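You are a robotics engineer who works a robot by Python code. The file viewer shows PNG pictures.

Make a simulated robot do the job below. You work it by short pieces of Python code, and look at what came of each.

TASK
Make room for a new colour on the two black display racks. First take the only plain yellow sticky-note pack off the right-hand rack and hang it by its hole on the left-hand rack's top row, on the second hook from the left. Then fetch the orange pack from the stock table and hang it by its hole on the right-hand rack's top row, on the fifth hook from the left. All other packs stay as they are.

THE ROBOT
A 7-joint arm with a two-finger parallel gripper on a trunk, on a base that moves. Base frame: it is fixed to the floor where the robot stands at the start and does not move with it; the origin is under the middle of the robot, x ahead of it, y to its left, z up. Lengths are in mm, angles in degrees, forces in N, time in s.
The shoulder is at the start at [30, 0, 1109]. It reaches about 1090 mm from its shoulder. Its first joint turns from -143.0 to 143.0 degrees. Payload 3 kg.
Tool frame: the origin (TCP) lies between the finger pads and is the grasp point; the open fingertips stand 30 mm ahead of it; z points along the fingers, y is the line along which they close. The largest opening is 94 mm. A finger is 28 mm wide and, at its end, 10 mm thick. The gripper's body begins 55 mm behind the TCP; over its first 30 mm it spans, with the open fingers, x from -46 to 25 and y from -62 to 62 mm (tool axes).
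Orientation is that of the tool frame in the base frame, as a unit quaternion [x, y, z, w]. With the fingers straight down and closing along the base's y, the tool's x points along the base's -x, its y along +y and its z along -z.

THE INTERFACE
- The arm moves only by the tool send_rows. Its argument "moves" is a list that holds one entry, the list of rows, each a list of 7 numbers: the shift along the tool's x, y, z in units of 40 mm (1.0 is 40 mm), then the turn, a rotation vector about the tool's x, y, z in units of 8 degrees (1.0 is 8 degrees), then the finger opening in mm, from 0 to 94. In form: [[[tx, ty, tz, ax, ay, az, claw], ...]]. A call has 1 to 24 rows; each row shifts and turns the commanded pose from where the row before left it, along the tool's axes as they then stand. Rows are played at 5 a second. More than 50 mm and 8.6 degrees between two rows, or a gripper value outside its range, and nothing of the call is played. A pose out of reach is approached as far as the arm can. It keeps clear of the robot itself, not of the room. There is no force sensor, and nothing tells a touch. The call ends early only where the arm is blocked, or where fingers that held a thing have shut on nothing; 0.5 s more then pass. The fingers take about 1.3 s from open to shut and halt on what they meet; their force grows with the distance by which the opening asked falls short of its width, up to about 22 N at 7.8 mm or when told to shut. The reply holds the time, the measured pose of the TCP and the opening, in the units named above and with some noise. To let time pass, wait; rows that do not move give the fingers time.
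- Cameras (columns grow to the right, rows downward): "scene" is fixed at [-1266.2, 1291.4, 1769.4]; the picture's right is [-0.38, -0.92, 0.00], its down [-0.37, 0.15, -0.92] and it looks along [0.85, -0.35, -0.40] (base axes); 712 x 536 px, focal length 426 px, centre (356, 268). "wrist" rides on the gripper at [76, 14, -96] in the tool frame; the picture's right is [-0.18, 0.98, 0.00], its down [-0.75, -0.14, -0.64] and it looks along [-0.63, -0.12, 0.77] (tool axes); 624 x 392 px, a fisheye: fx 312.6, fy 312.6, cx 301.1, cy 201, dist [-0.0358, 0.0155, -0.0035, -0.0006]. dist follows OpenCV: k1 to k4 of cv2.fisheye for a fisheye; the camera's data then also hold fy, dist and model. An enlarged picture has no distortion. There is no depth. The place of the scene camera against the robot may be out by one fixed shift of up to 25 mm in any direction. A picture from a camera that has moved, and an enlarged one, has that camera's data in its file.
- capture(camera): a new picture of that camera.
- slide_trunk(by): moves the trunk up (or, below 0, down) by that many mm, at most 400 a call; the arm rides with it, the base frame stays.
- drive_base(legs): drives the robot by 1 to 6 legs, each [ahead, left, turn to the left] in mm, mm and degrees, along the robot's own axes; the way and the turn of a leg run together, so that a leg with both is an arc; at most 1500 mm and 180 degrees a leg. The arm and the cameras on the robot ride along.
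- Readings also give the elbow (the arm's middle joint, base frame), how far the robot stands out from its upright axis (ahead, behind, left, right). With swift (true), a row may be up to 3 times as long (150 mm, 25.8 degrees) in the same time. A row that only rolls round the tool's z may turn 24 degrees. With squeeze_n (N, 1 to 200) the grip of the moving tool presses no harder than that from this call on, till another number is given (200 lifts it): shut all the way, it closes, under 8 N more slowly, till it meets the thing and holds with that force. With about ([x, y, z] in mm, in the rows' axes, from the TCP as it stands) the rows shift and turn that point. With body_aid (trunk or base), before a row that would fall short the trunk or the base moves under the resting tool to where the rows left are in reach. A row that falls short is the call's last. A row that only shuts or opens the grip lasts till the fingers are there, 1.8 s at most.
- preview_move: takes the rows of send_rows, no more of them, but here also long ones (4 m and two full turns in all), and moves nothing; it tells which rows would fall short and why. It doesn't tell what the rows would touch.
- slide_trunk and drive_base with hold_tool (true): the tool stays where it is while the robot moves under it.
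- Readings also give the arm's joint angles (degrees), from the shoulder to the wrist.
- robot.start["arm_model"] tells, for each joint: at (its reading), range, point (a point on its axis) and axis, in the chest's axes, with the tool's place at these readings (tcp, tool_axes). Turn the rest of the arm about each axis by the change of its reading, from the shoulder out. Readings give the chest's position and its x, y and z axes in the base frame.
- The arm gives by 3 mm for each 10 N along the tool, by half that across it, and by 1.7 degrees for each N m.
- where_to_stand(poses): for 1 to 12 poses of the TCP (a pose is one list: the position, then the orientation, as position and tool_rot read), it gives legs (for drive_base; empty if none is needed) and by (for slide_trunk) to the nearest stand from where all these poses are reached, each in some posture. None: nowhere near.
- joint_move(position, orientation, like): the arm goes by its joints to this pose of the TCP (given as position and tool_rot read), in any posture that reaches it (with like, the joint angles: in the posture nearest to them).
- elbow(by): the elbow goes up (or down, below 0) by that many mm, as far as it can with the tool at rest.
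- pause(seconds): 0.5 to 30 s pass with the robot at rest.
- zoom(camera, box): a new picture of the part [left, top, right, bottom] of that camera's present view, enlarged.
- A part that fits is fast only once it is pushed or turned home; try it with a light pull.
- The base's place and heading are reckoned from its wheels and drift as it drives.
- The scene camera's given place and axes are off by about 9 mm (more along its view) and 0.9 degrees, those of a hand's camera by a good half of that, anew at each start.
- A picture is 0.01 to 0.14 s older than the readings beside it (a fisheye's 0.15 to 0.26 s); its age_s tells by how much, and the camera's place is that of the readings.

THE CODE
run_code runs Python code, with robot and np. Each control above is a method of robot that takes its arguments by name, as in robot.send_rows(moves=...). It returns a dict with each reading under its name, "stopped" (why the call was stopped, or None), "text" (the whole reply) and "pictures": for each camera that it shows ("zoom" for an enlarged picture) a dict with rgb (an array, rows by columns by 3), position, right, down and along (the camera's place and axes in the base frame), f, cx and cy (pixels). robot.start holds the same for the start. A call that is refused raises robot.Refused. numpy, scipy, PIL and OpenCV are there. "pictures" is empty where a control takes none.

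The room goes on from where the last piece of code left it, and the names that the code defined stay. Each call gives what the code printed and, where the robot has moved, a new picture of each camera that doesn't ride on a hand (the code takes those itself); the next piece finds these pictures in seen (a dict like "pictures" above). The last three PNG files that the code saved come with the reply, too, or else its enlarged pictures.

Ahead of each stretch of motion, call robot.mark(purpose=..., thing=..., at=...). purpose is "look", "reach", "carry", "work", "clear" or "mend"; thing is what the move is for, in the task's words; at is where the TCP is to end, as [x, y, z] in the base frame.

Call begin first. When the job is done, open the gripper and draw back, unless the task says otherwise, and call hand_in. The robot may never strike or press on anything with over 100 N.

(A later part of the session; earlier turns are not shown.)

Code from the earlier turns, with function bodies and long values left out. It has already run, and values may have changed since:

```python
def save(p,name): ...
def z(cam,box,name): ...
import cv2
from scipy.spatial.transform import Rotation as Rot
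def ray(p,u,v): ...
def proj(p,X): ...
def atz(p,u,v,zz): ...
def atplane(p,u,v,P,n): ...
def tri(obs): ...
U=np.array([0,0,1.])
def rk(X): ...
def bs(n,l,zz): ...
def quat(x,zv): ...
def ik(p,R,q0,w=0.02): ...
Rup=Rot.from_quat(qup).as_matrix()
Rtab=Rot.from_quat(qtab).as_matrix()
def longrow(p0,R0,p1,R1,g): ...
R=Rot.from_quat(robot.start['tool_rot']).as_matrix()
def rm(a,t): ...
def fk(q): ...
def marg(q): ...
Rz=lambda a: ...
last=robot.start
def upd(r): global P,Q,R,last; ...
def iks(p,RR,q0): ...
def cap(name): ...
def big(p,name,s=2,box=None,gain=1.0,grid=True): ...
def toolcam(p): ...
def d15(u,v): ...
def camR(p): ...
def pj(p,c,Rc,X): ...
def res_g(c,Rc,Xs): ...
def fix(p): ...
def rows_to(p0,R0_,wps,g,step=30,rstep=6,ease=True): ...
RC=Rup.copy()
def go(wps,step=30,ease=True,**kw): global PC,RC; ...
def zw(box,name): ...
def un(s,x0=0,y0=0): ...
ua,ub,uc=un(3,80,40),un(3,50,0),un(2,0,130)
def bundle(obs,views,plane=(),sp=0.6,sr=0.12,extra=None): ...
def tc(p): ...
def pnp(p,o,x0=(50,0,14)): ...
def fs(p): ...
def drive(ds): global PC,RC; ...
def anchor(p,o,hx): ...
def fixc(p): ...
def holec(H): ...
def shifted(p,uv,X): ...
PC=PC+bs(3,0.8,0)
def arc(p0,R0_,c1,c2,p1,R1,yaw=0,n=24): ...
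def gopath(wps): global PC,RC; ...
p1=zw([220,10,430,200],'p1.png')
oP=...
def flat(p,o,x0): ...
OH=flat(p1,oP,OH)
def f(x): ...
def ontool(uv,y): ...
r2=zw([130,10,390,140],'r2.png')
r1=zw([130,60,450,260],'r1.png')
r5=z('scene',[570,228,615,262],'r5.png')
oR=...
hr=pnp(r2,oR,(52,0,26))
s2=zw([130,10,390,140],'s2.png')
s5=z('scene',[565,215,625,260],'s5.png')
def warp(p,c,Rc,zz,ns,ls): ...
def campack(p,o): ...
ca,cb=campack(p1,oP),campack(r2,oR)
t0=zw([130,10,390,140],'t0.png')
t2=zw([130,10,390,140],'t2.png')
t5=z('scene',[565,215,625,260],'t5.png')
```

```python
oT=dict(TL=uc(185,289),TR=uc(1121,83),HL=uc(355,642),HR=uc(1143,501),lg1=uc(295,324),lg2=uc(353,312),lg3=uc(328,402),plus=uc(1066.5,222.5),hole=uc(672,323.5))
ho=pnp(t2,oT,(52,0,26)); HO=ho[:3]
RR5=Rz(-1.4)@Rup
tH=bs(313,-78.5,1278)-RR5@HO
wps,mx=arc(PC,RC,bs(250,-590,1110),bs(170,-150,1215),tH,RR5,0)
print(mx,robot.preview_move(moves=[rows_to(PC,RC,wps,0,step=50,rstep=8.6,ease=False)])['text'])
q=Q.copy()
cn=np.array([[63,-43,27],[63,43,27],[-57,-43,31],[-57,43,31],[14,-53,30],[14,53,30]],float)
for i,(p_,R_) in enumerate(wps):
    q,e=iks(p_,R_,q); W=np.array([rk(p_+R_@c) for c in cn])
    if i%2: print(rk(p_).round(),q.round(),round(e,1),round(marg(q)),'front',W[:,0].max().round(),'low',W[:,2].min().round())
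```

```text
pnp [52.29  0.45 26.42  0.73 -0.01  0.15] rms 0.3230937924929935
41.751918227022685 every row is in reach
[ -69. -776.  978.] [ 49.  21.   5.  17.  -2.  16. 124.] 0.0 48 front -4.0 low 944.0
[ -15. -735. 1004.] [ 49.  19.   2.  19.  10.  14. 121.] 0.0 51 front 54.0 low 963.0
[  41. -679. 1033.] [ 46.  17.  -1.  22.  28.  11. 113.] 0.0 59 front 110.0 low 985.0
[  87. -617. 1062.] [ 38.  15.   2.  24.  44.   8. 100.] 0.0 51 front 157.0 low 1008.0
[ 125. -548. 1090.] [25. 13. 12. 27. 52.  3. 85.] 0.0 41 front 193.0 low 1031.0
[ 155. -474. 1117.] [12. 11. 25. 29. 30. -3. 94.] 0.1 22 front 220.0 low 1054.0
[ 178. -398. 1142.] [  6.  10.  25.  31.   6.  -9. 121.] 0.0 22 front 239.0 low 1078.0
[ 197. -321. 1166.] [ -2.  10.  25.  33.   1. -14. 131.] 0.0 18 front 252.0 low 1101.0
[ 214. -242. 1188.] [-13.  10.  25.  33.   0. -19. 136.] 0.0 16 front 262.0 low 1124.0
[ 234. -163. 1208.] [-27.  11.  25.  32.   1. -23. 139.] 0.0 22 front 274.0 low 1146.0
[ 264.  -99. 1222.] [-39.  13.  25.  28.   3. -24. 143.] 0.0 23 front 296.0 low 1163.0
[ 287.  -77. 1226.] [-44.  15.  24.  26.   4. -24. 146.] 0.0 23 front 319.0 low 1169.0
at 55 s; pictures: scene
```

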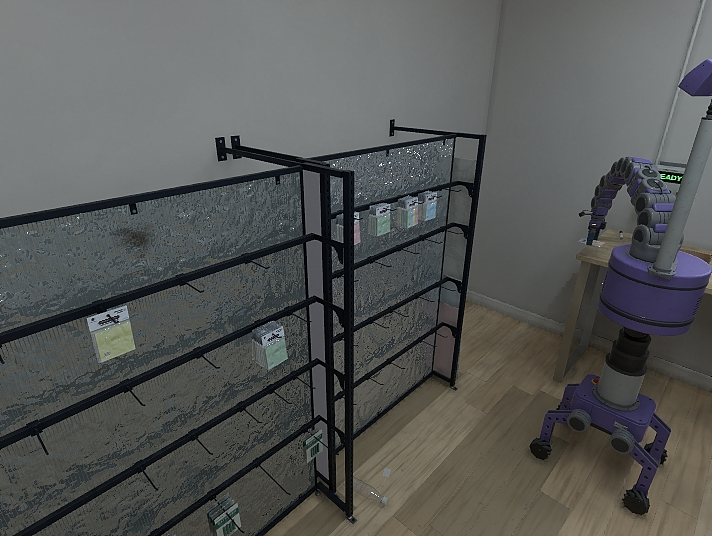

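```python
robot.mark(purpose='carry',thing='orange pack',at=tH.tolist())
gopath(wps)
upd(robot.pause(seconds=0.5))
v2=zw([130,10,390,140],'v2.png'); big(v2,'v2.png',2,box=(0,100,624,490),gain=1.6)
v3=zw([230,0,310,60],'v3.png'); big(v3,'v3.png',1.5,gain=1.8)
v5=z('scene',[435,175,495,220],'v5.png'); big(v5,'v5.png',1.5,gain=1.6)
```

```text
stopped None | rk [ 286.23  -75.44 1226.5 ] | w 83.3 | q [-46.6  14.   29.9  25.6  -2.3 -23.7 140.9] | base [-292.7, -441.9, 23.4] | chest [-291.2, -435.6, 1191.3] t 60.6
  rows 24 err [-0.37  1.96  0.79] [ 0.05 -0.18 -0.05]
stopped None | rk [ 286.23  -75.44 1226.5 ] | w 83.3 | q [-46.6  14.   29.9  25.6  -2.3 -23.7 140.9] | base [-292.7, -441.9, 23.4] | chest [-291.2, -435.6, 1191.3] t 61.1
at 61 s; pictures: scene, v2.png, v3.png, v5.png
```

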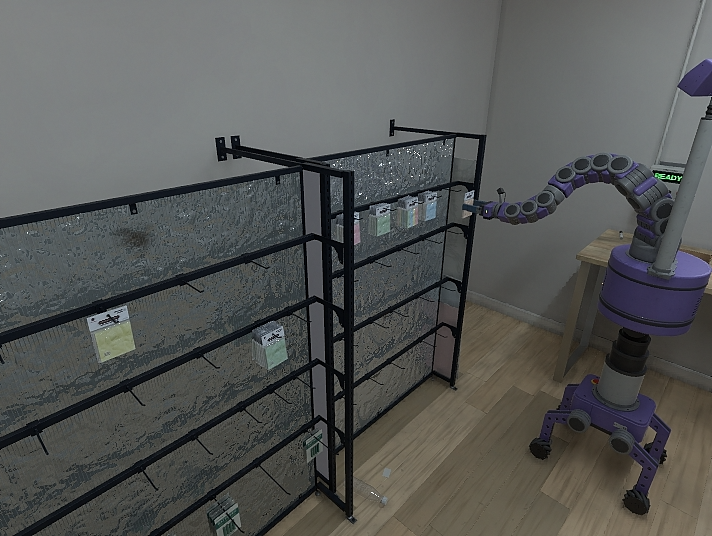

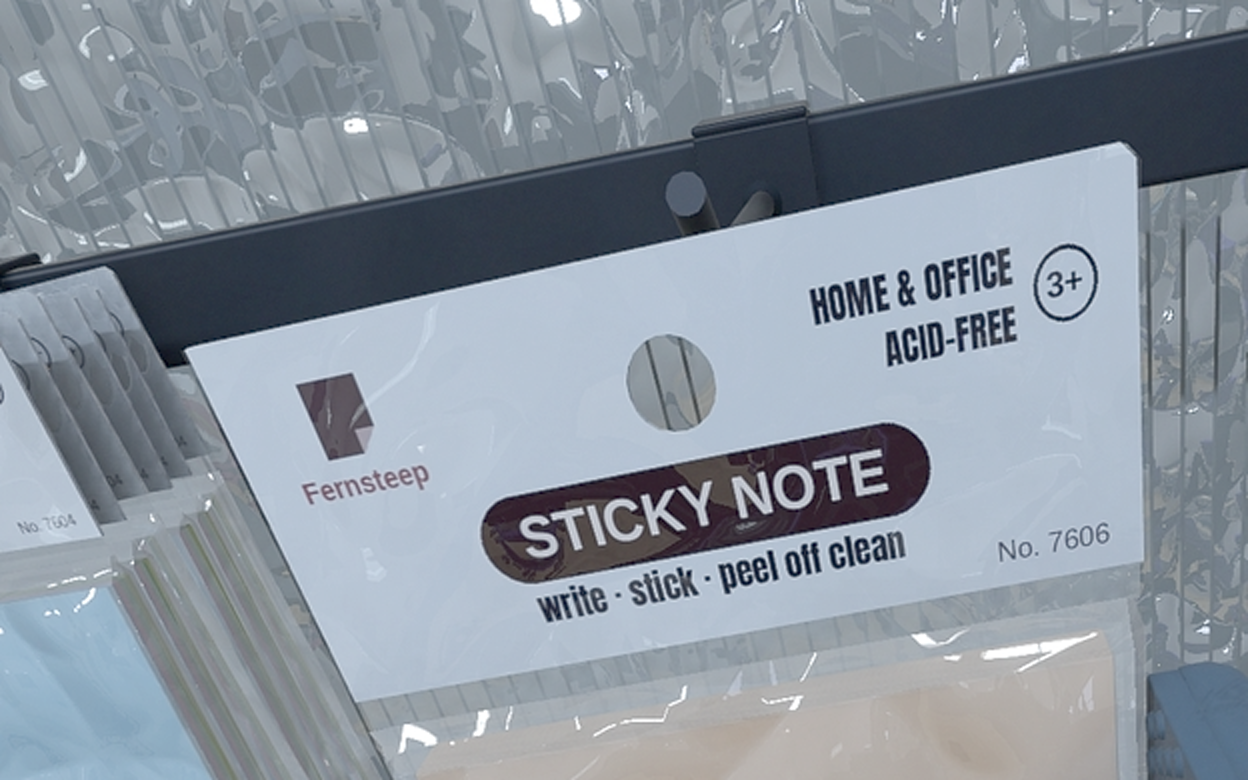

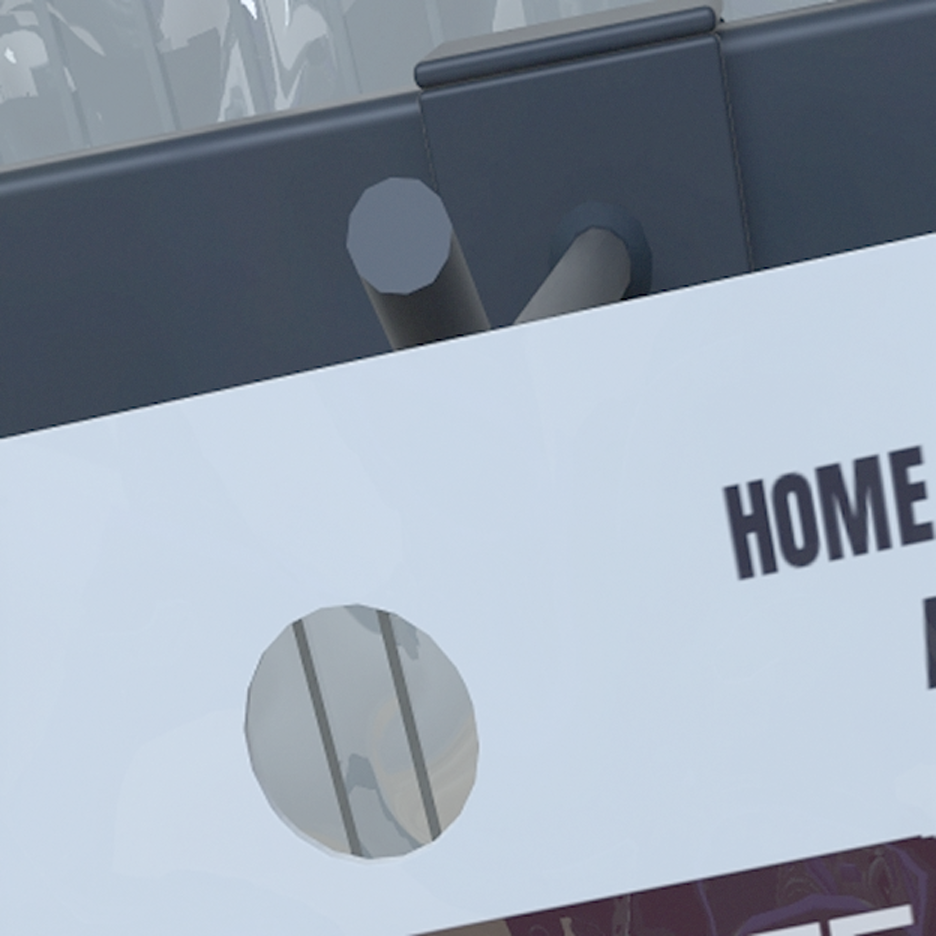

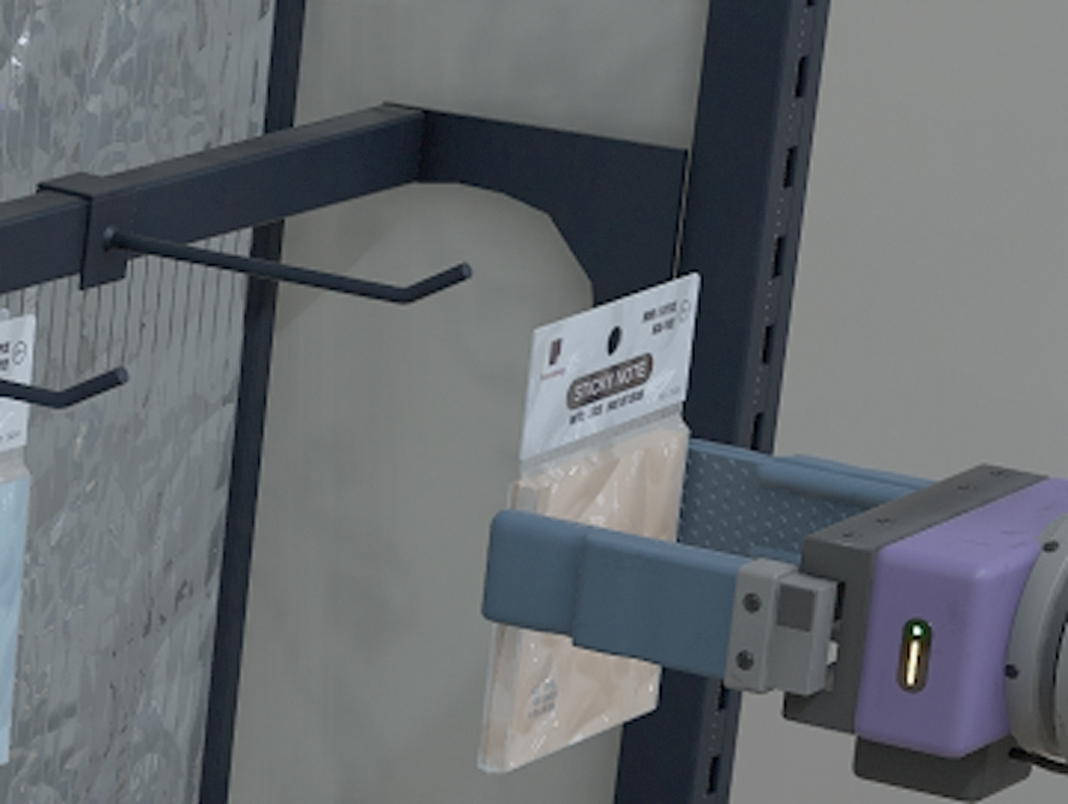

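```python
hole=holec(HO)
A_=shifted(fs(v5),d15(615,340),hole); B_=shifted(fixc(v3),d15(361,733),hole)
res={}
for nm,a,b in (('tip',(466,270),(399.5,236)),('root',(109,238),(601,260))):
    X,e=tri([(A_,*d15(*a)),(B_,*d15(*b))]); o,d=ray(B_,*d15(*b)); X=o+d*((X-o)@d); res[nm]=X; print(nm,rk(X),rk(X-hole),e)
tip,root=res['tip'],res['root']
print('wire',(453-346)/1.5/v3['f']*((tip-B_['position'])@B_['along']))
print('bend',rk(atplane(A_,*d15(407,295),tip,np.cross(root-tip,U))-atplane(A_,*d15(466,270),tip,np.cross(root-tip,U))))
dt=rk(tip-hole)
if 35<dt[0]<60 and abs(dt[1])<10 and 5<dt[2]<16:
    t=PC+(tip+bs(-6,0.1,2.3)-hole)
    robot.mark(purpose='carry',thing='orange pack',at=t.tolist())
    r=go([t],step=14); robot.pause(seconds=0.5)
    x3=zw([220,10,295,80],'x3.png'); big(x3,'x3.png',1.5,gain=1.8)
    x5=z('scene',[435,175,495,220],'x5.png'); big(x5,'x5.png',1.5,gain=1.6)
```

```text
tip [ 358.51  -78.91 1288.75] [45.36 -0.42 10.83] [0.1, 0.1]
root [ 469.09  -81.8  1278.12] [155.94  -3.31   0.19] [0.1, 0.1]
wire 4.7327059377720175
bend [16.77 -0.44 -9.73]
stopped None | rk [ 326.2   -76.39 1238.  ] | w 83.3 | q [-50.6  15.3  29.6  21.7  -0.1 -20.1 143.3] | base [-292.7, -441.9, 23.4] | chest [-291.1, -435.4, 1191.3] t 62.7
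  rows 5 err [ 0.25  1.34 -0.84] [ 0.14 -0.27 -0.11]
at 63 s; pictures: scene, x3.png, x5.png
```

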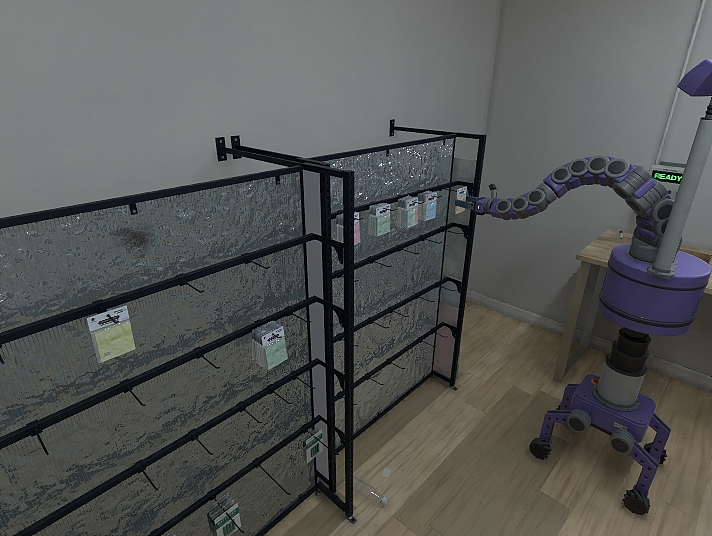

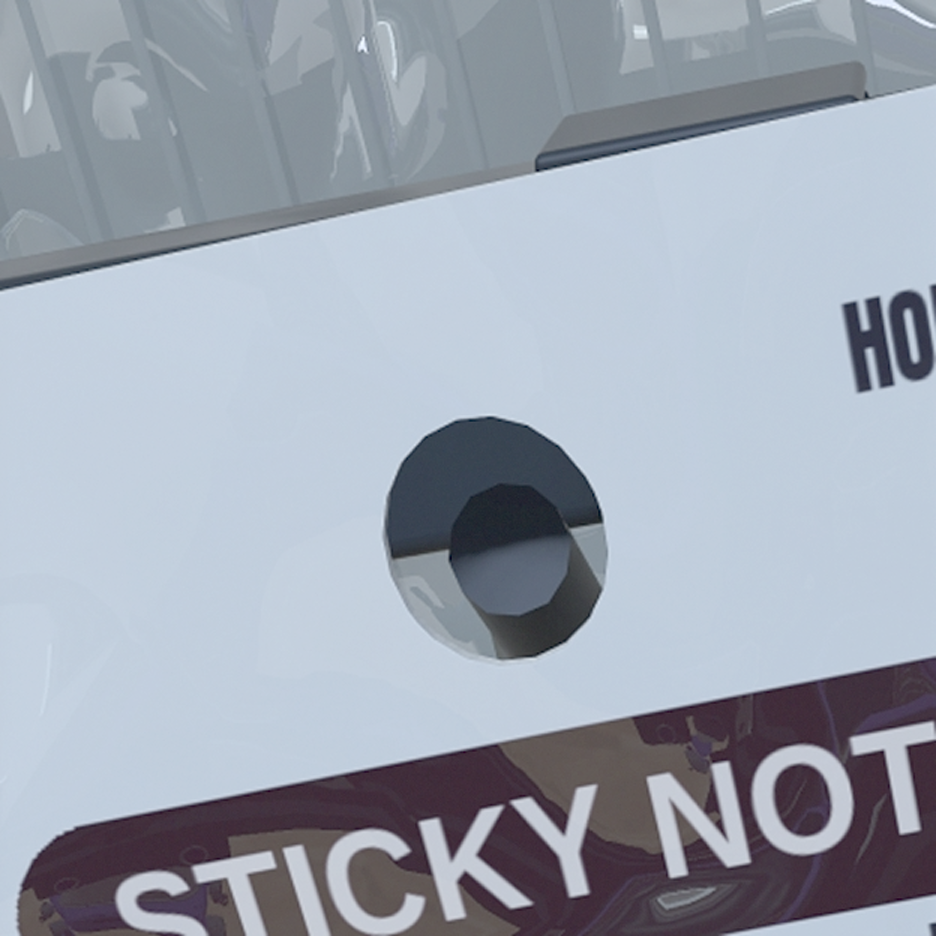

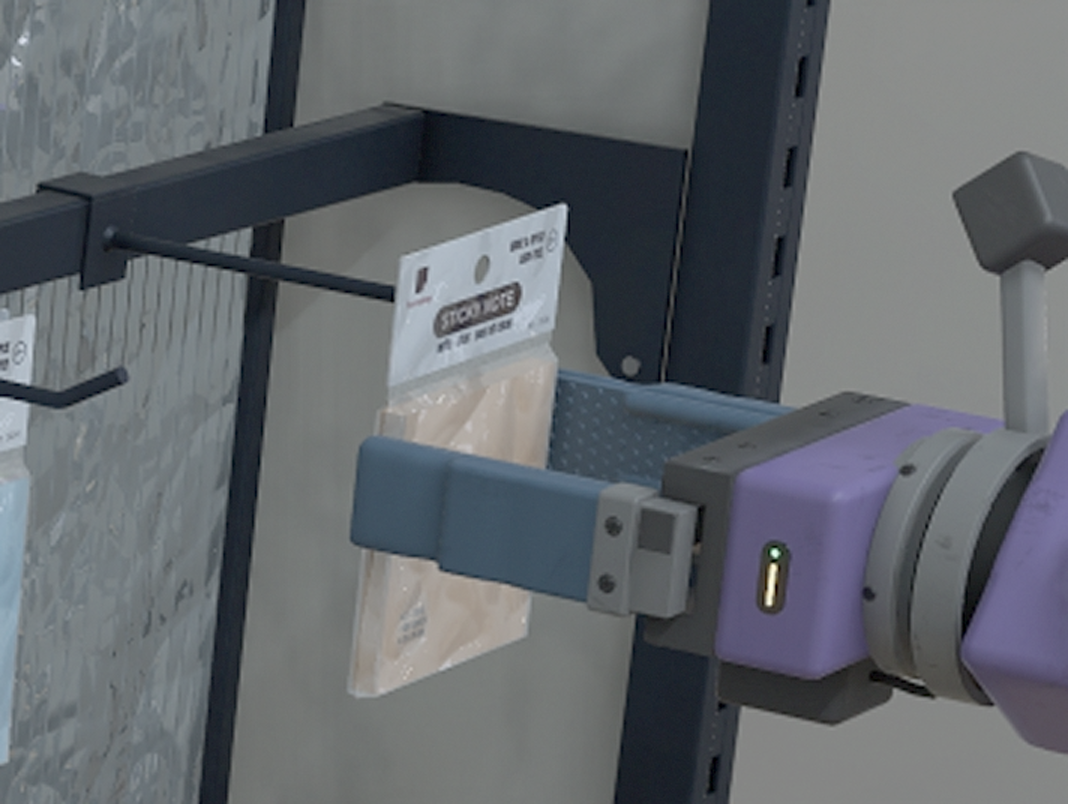

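```python
hole=holec(HO)
B_=shifted(fixc(x3),d15(495,539.5),hole)
X,e=tri([(shifted(fs(x5),d15(482.5,268.5),hole),*d15(466,270)),(B_,*d15(510.5,550))])
o,d=ray(B_,*d15(510.5,550)); X=o+d*((X-o)@d)
dt=rk(X-hole); print(dt,e)
if abs(dt[0]-6)<3 and abs(dt[1])<1 and abs(dt[2]+1.5)<1.5:
    T=PC+(X-hole)
    path=[(-2,0,1.1),(3,-0.05,-1.3),(8,-0.15,-4.1),(13,-0.25,-6.9),(18,-0.35,-9.4),(24,-0.5,-9.7)]
    robot.mark(purpose='carry',thing='orange pack',at=(T+bs(*path[-1])).tolist())
    r=go([T+bs(*d) for d in path],ease=False)
    y2=zw([130,10,390,140],'y2.png'); big(y2,'y2.png',2,box=(0,100,624,490),gain=1.6)
    y3=zw([220,10,295,80],'y3.png'); big(y3,'y3.png',1.5,gain=1.8)
    y5=z('scene',[435,175,495,220],'y5.png'); big(y5,'y5.png',1.5,gain=1.6)
```

```text
[ 4.63  0.21 -1.25] [0.0, 0.0]
stopped None | rk [ 355.17  -75.83 1226.8 ] | w 83.3 | q [-53.1  17.4  29.   18.9   1.2 -17.8 148. ] | base [-292.7, -441.9, 23.4] | chest [-291.0, -435.1, 1191.3] t 64.8
  rows 6 err [ 0.59  2.2  -1.09] [ 0.05 -0.33 -0.01]
at 65 s; pictures: scene, y2.png, y3.png, y5.png
```

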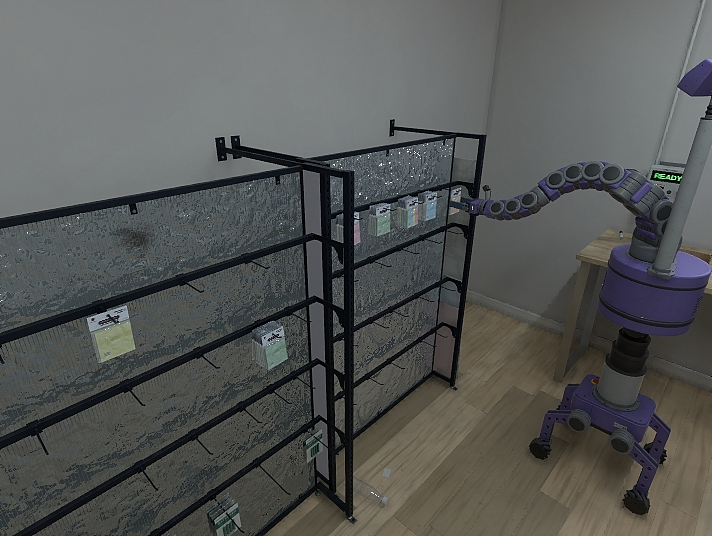

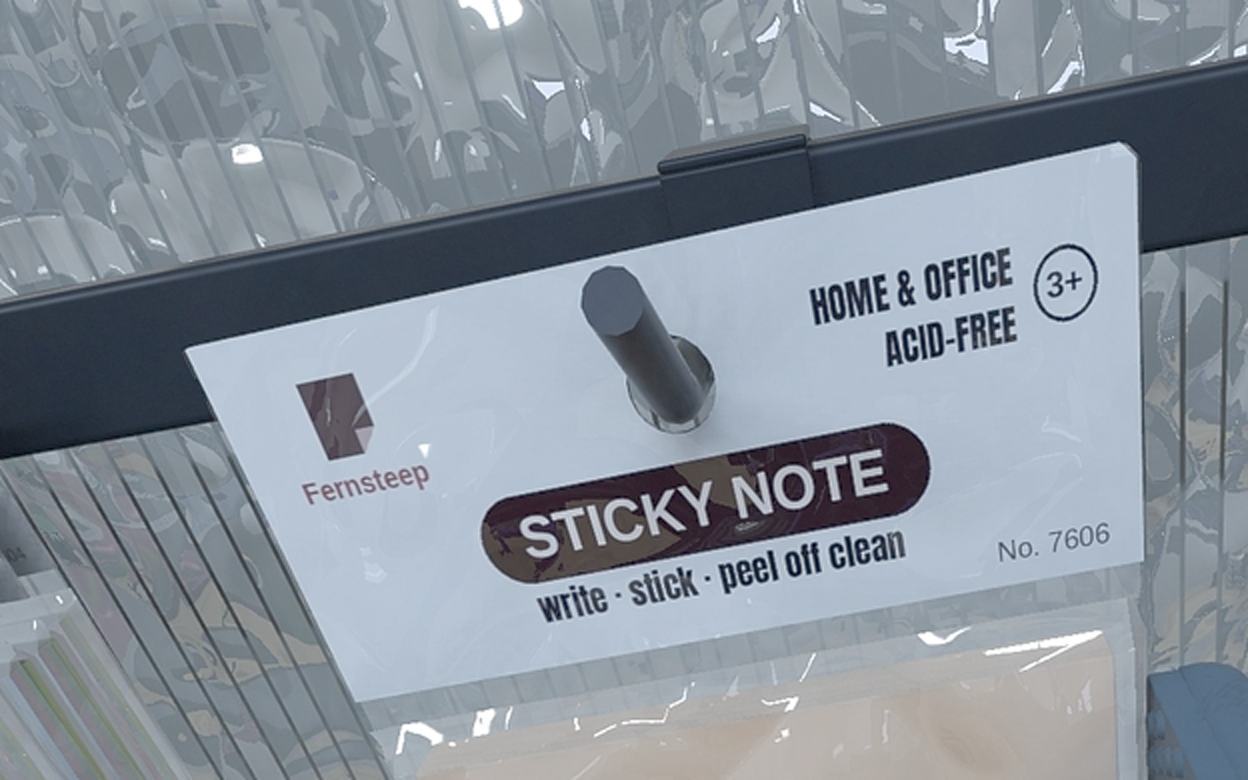

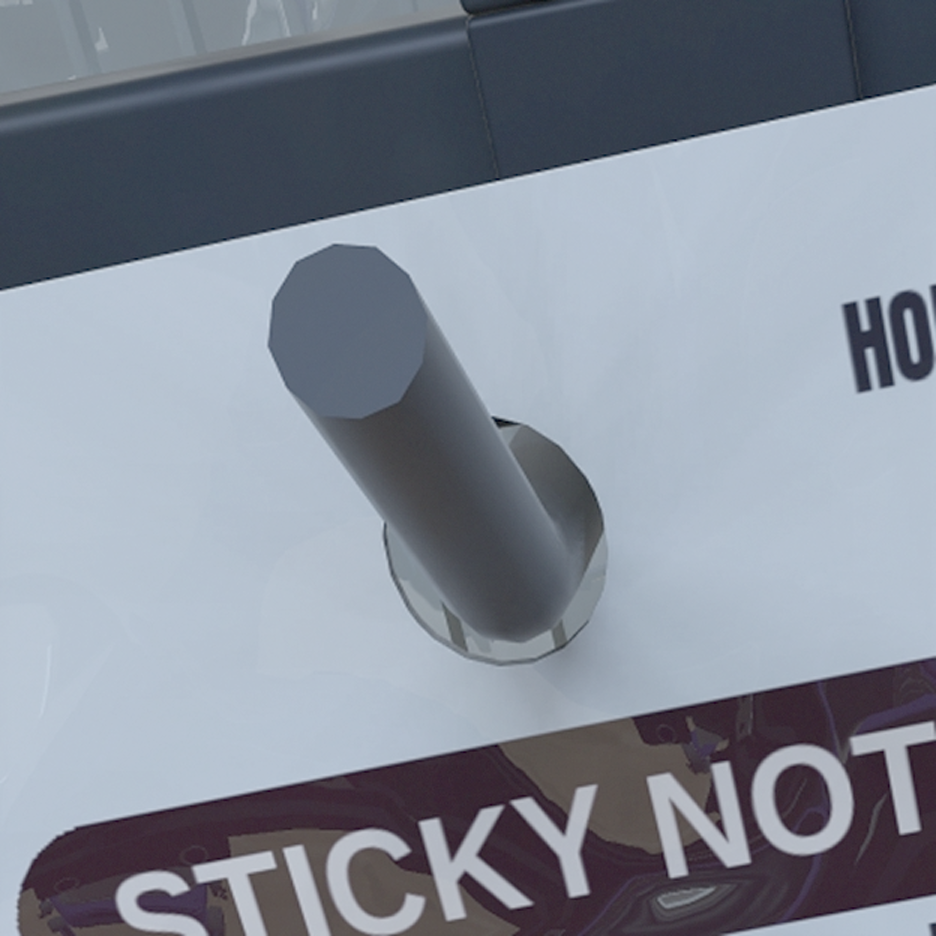

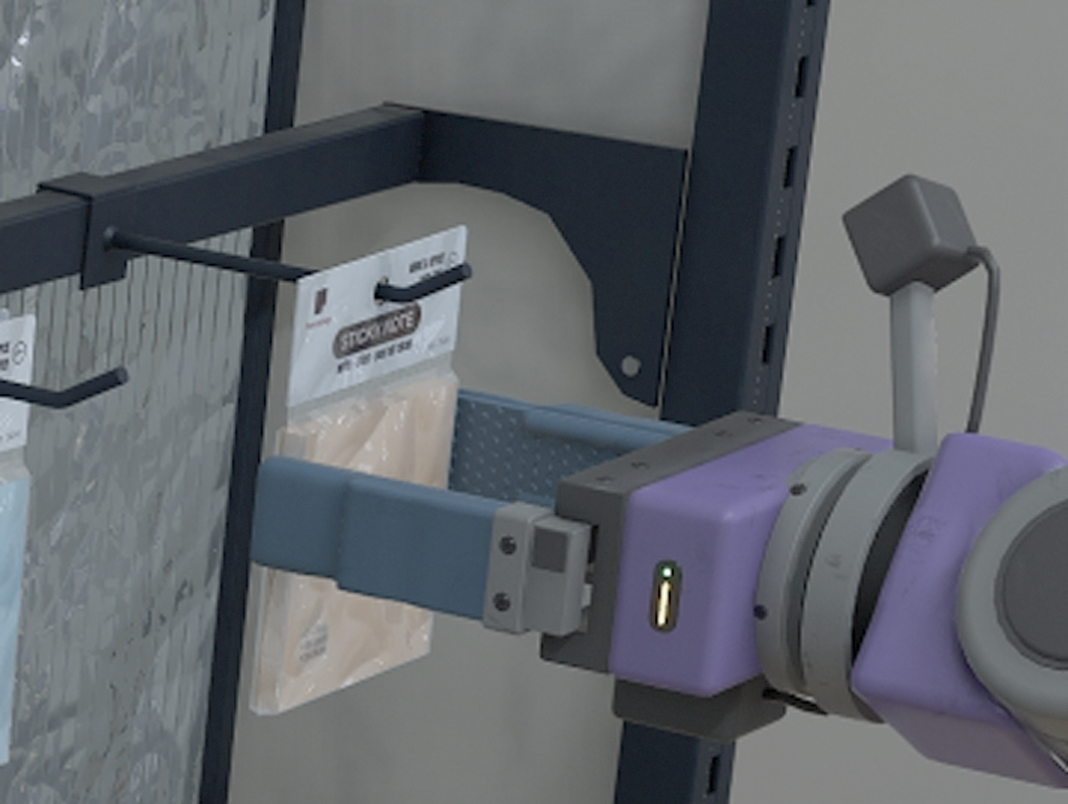

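```python
T=PC.copy()
path=[(3,-0.6,0.0),(12,-1.1,0.0),(23,-1.4,0.0),(34,-1.7,-0.1),(42,-1.9,-0.5),(45,-2.0,-1.0)]
robot.mark(purpose='carry',thing='orange pack',at=(T+bs(*path[-1])).tolist())
r=go([T+bs(*d) for d in path],ease=False)
y6=zw([130,10,390,140],'y6.png'); big(y6,'y6.png',2,box=(0,100,624,490),gain=1.6)
```

```text
stopped None | rk [ 400.46  -77.93 1224.6 ] | w 83.3 | q [-54.5  20.9  26.9  14.2   5.  -13.7 154.5] | base [-292.7, -441.9, 23.4] | chest [-290.7, -434.8, 1191.8] t 66.2
  rows 6 err [ 0.87  2.09 -2.29] [ 0.05 -0.33 -0.01]
at 66 s; pictures: scene, y6.png
```

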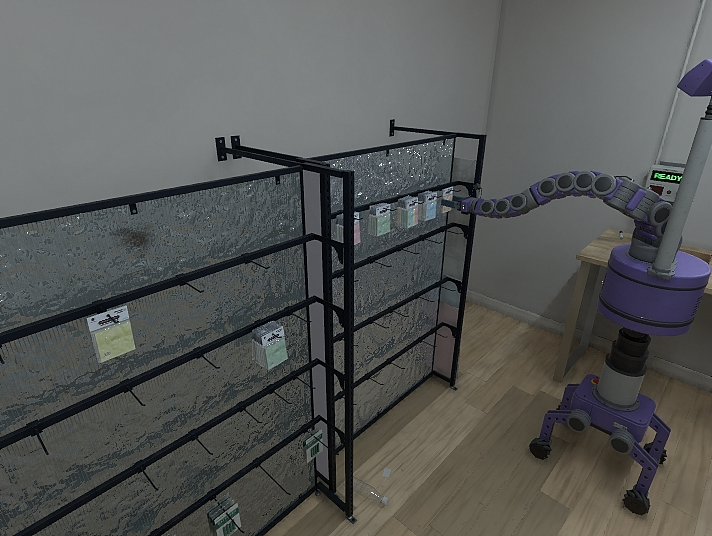

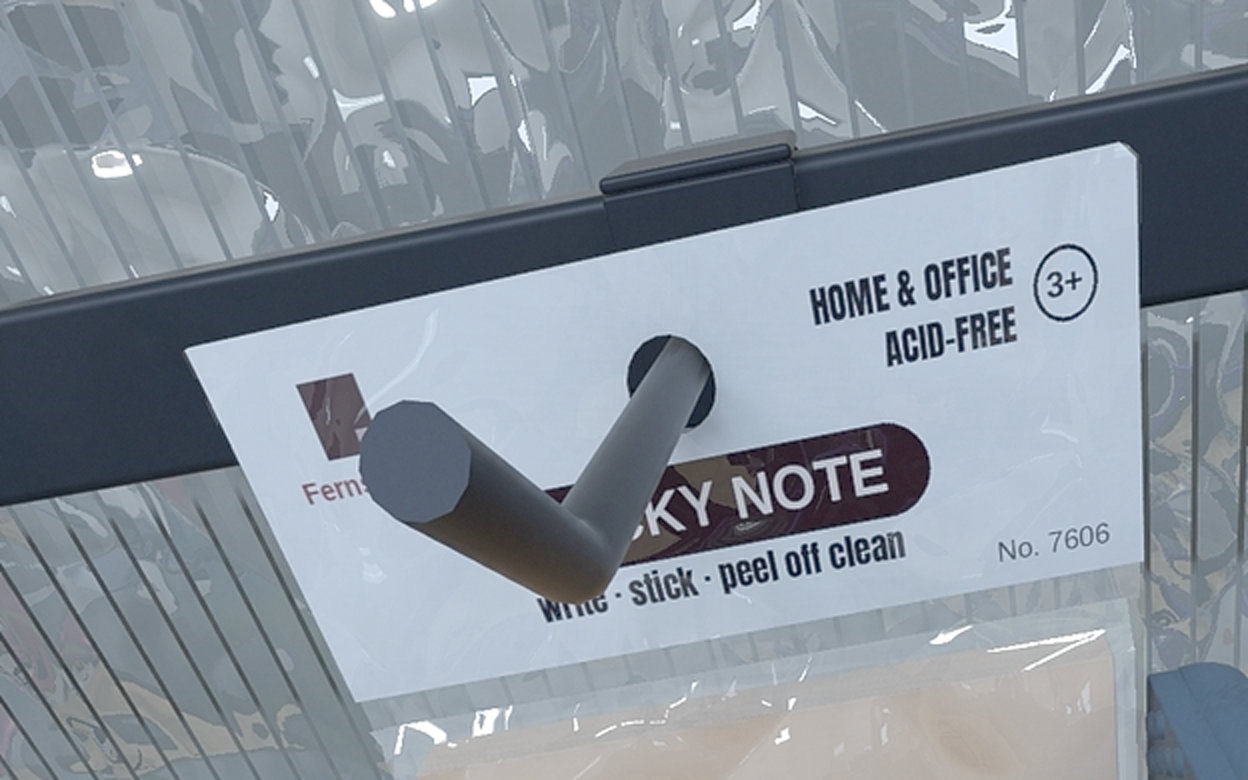

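```python
t=PC+RC@np.array([0,0,-175.])
robot.mark(purpose='clear',thing='orange pack',at=t.tolist())
G=94
upd(robot.send_rows(moves=[[[0,0,0,0,0,0,94]]]))
if last['gripper_width']>92:
    r=go([t],step=34)
robot.pause(seconds=1.5)
wf=cap('wf.png')
ff1=z('scene',[320,160,500,295],'ff1.png'); big(ff1,'ff1.png',1.4,gain=1.3)
ff2=z('scene',[0,230,408,536],'ff2.png'); big(ff2,'ff2.png',1.4,gain=1.3)
```

```text
stopped None | rk [ 401.52  -77.55 1225.2 ] | w 94.0 | q [-54.4  21.   26.8  14.1   4.9 -13.7 155.2] | base [-292.7, -441.9, 23.4] | chest [-290.8, -434.9, 1191.8] t 67.1
stopped None | rk [ 225.25  -73.6  1226.1 ] | w 94.0 | q [-40.7  12.4  29.9  30.8  -4.1 -28.5 136.6] | base [-292.8, -441.9, 23.4] | chest [-291.8, -434.3, 1192.8] t 69.2
  rows 8 err [ 0.61  2.15 -0.79] [ 0.21 -0.21 -0.2 ]
at 71 s; pictures: scene, wf.png, ff1.png, ff2.png
```

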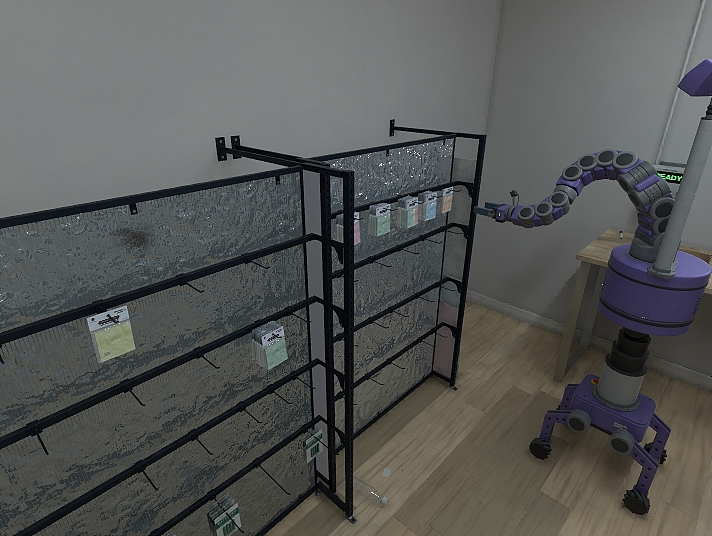

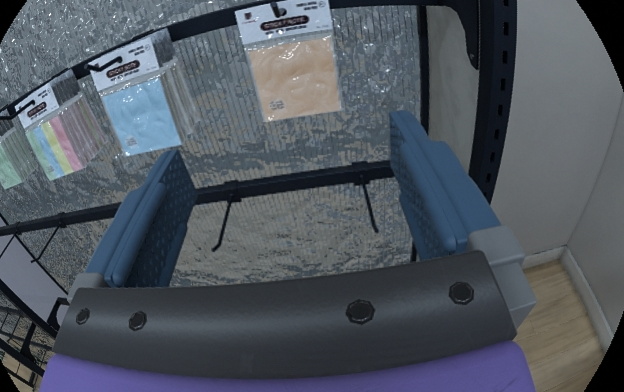

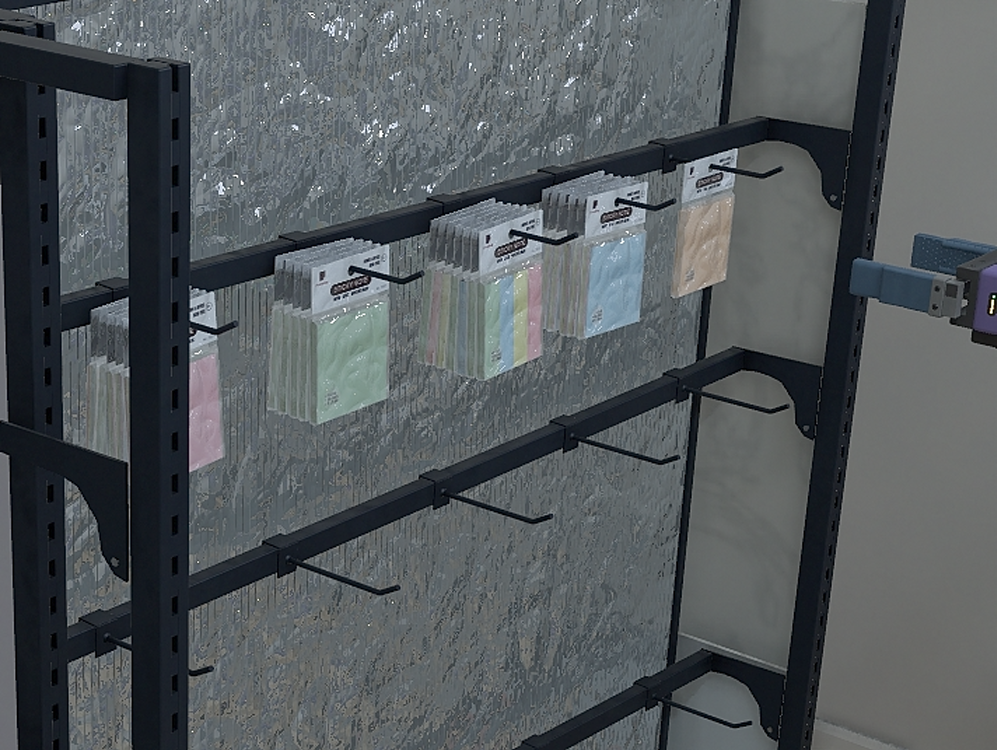

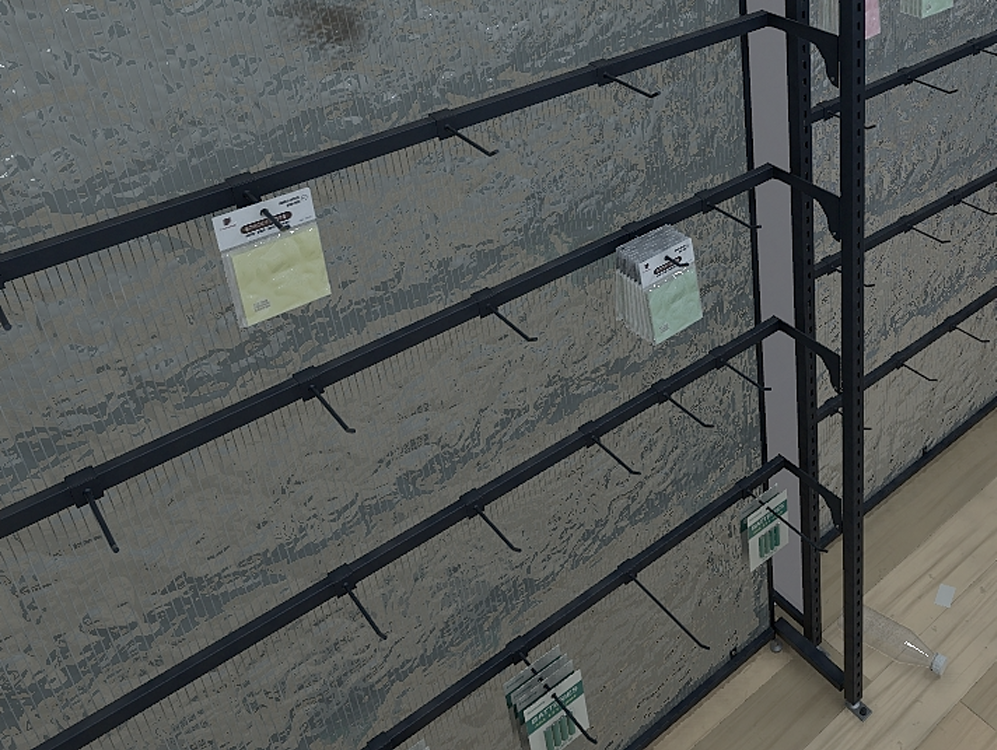

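Request:
hand_in()

```text
Handed in.
```

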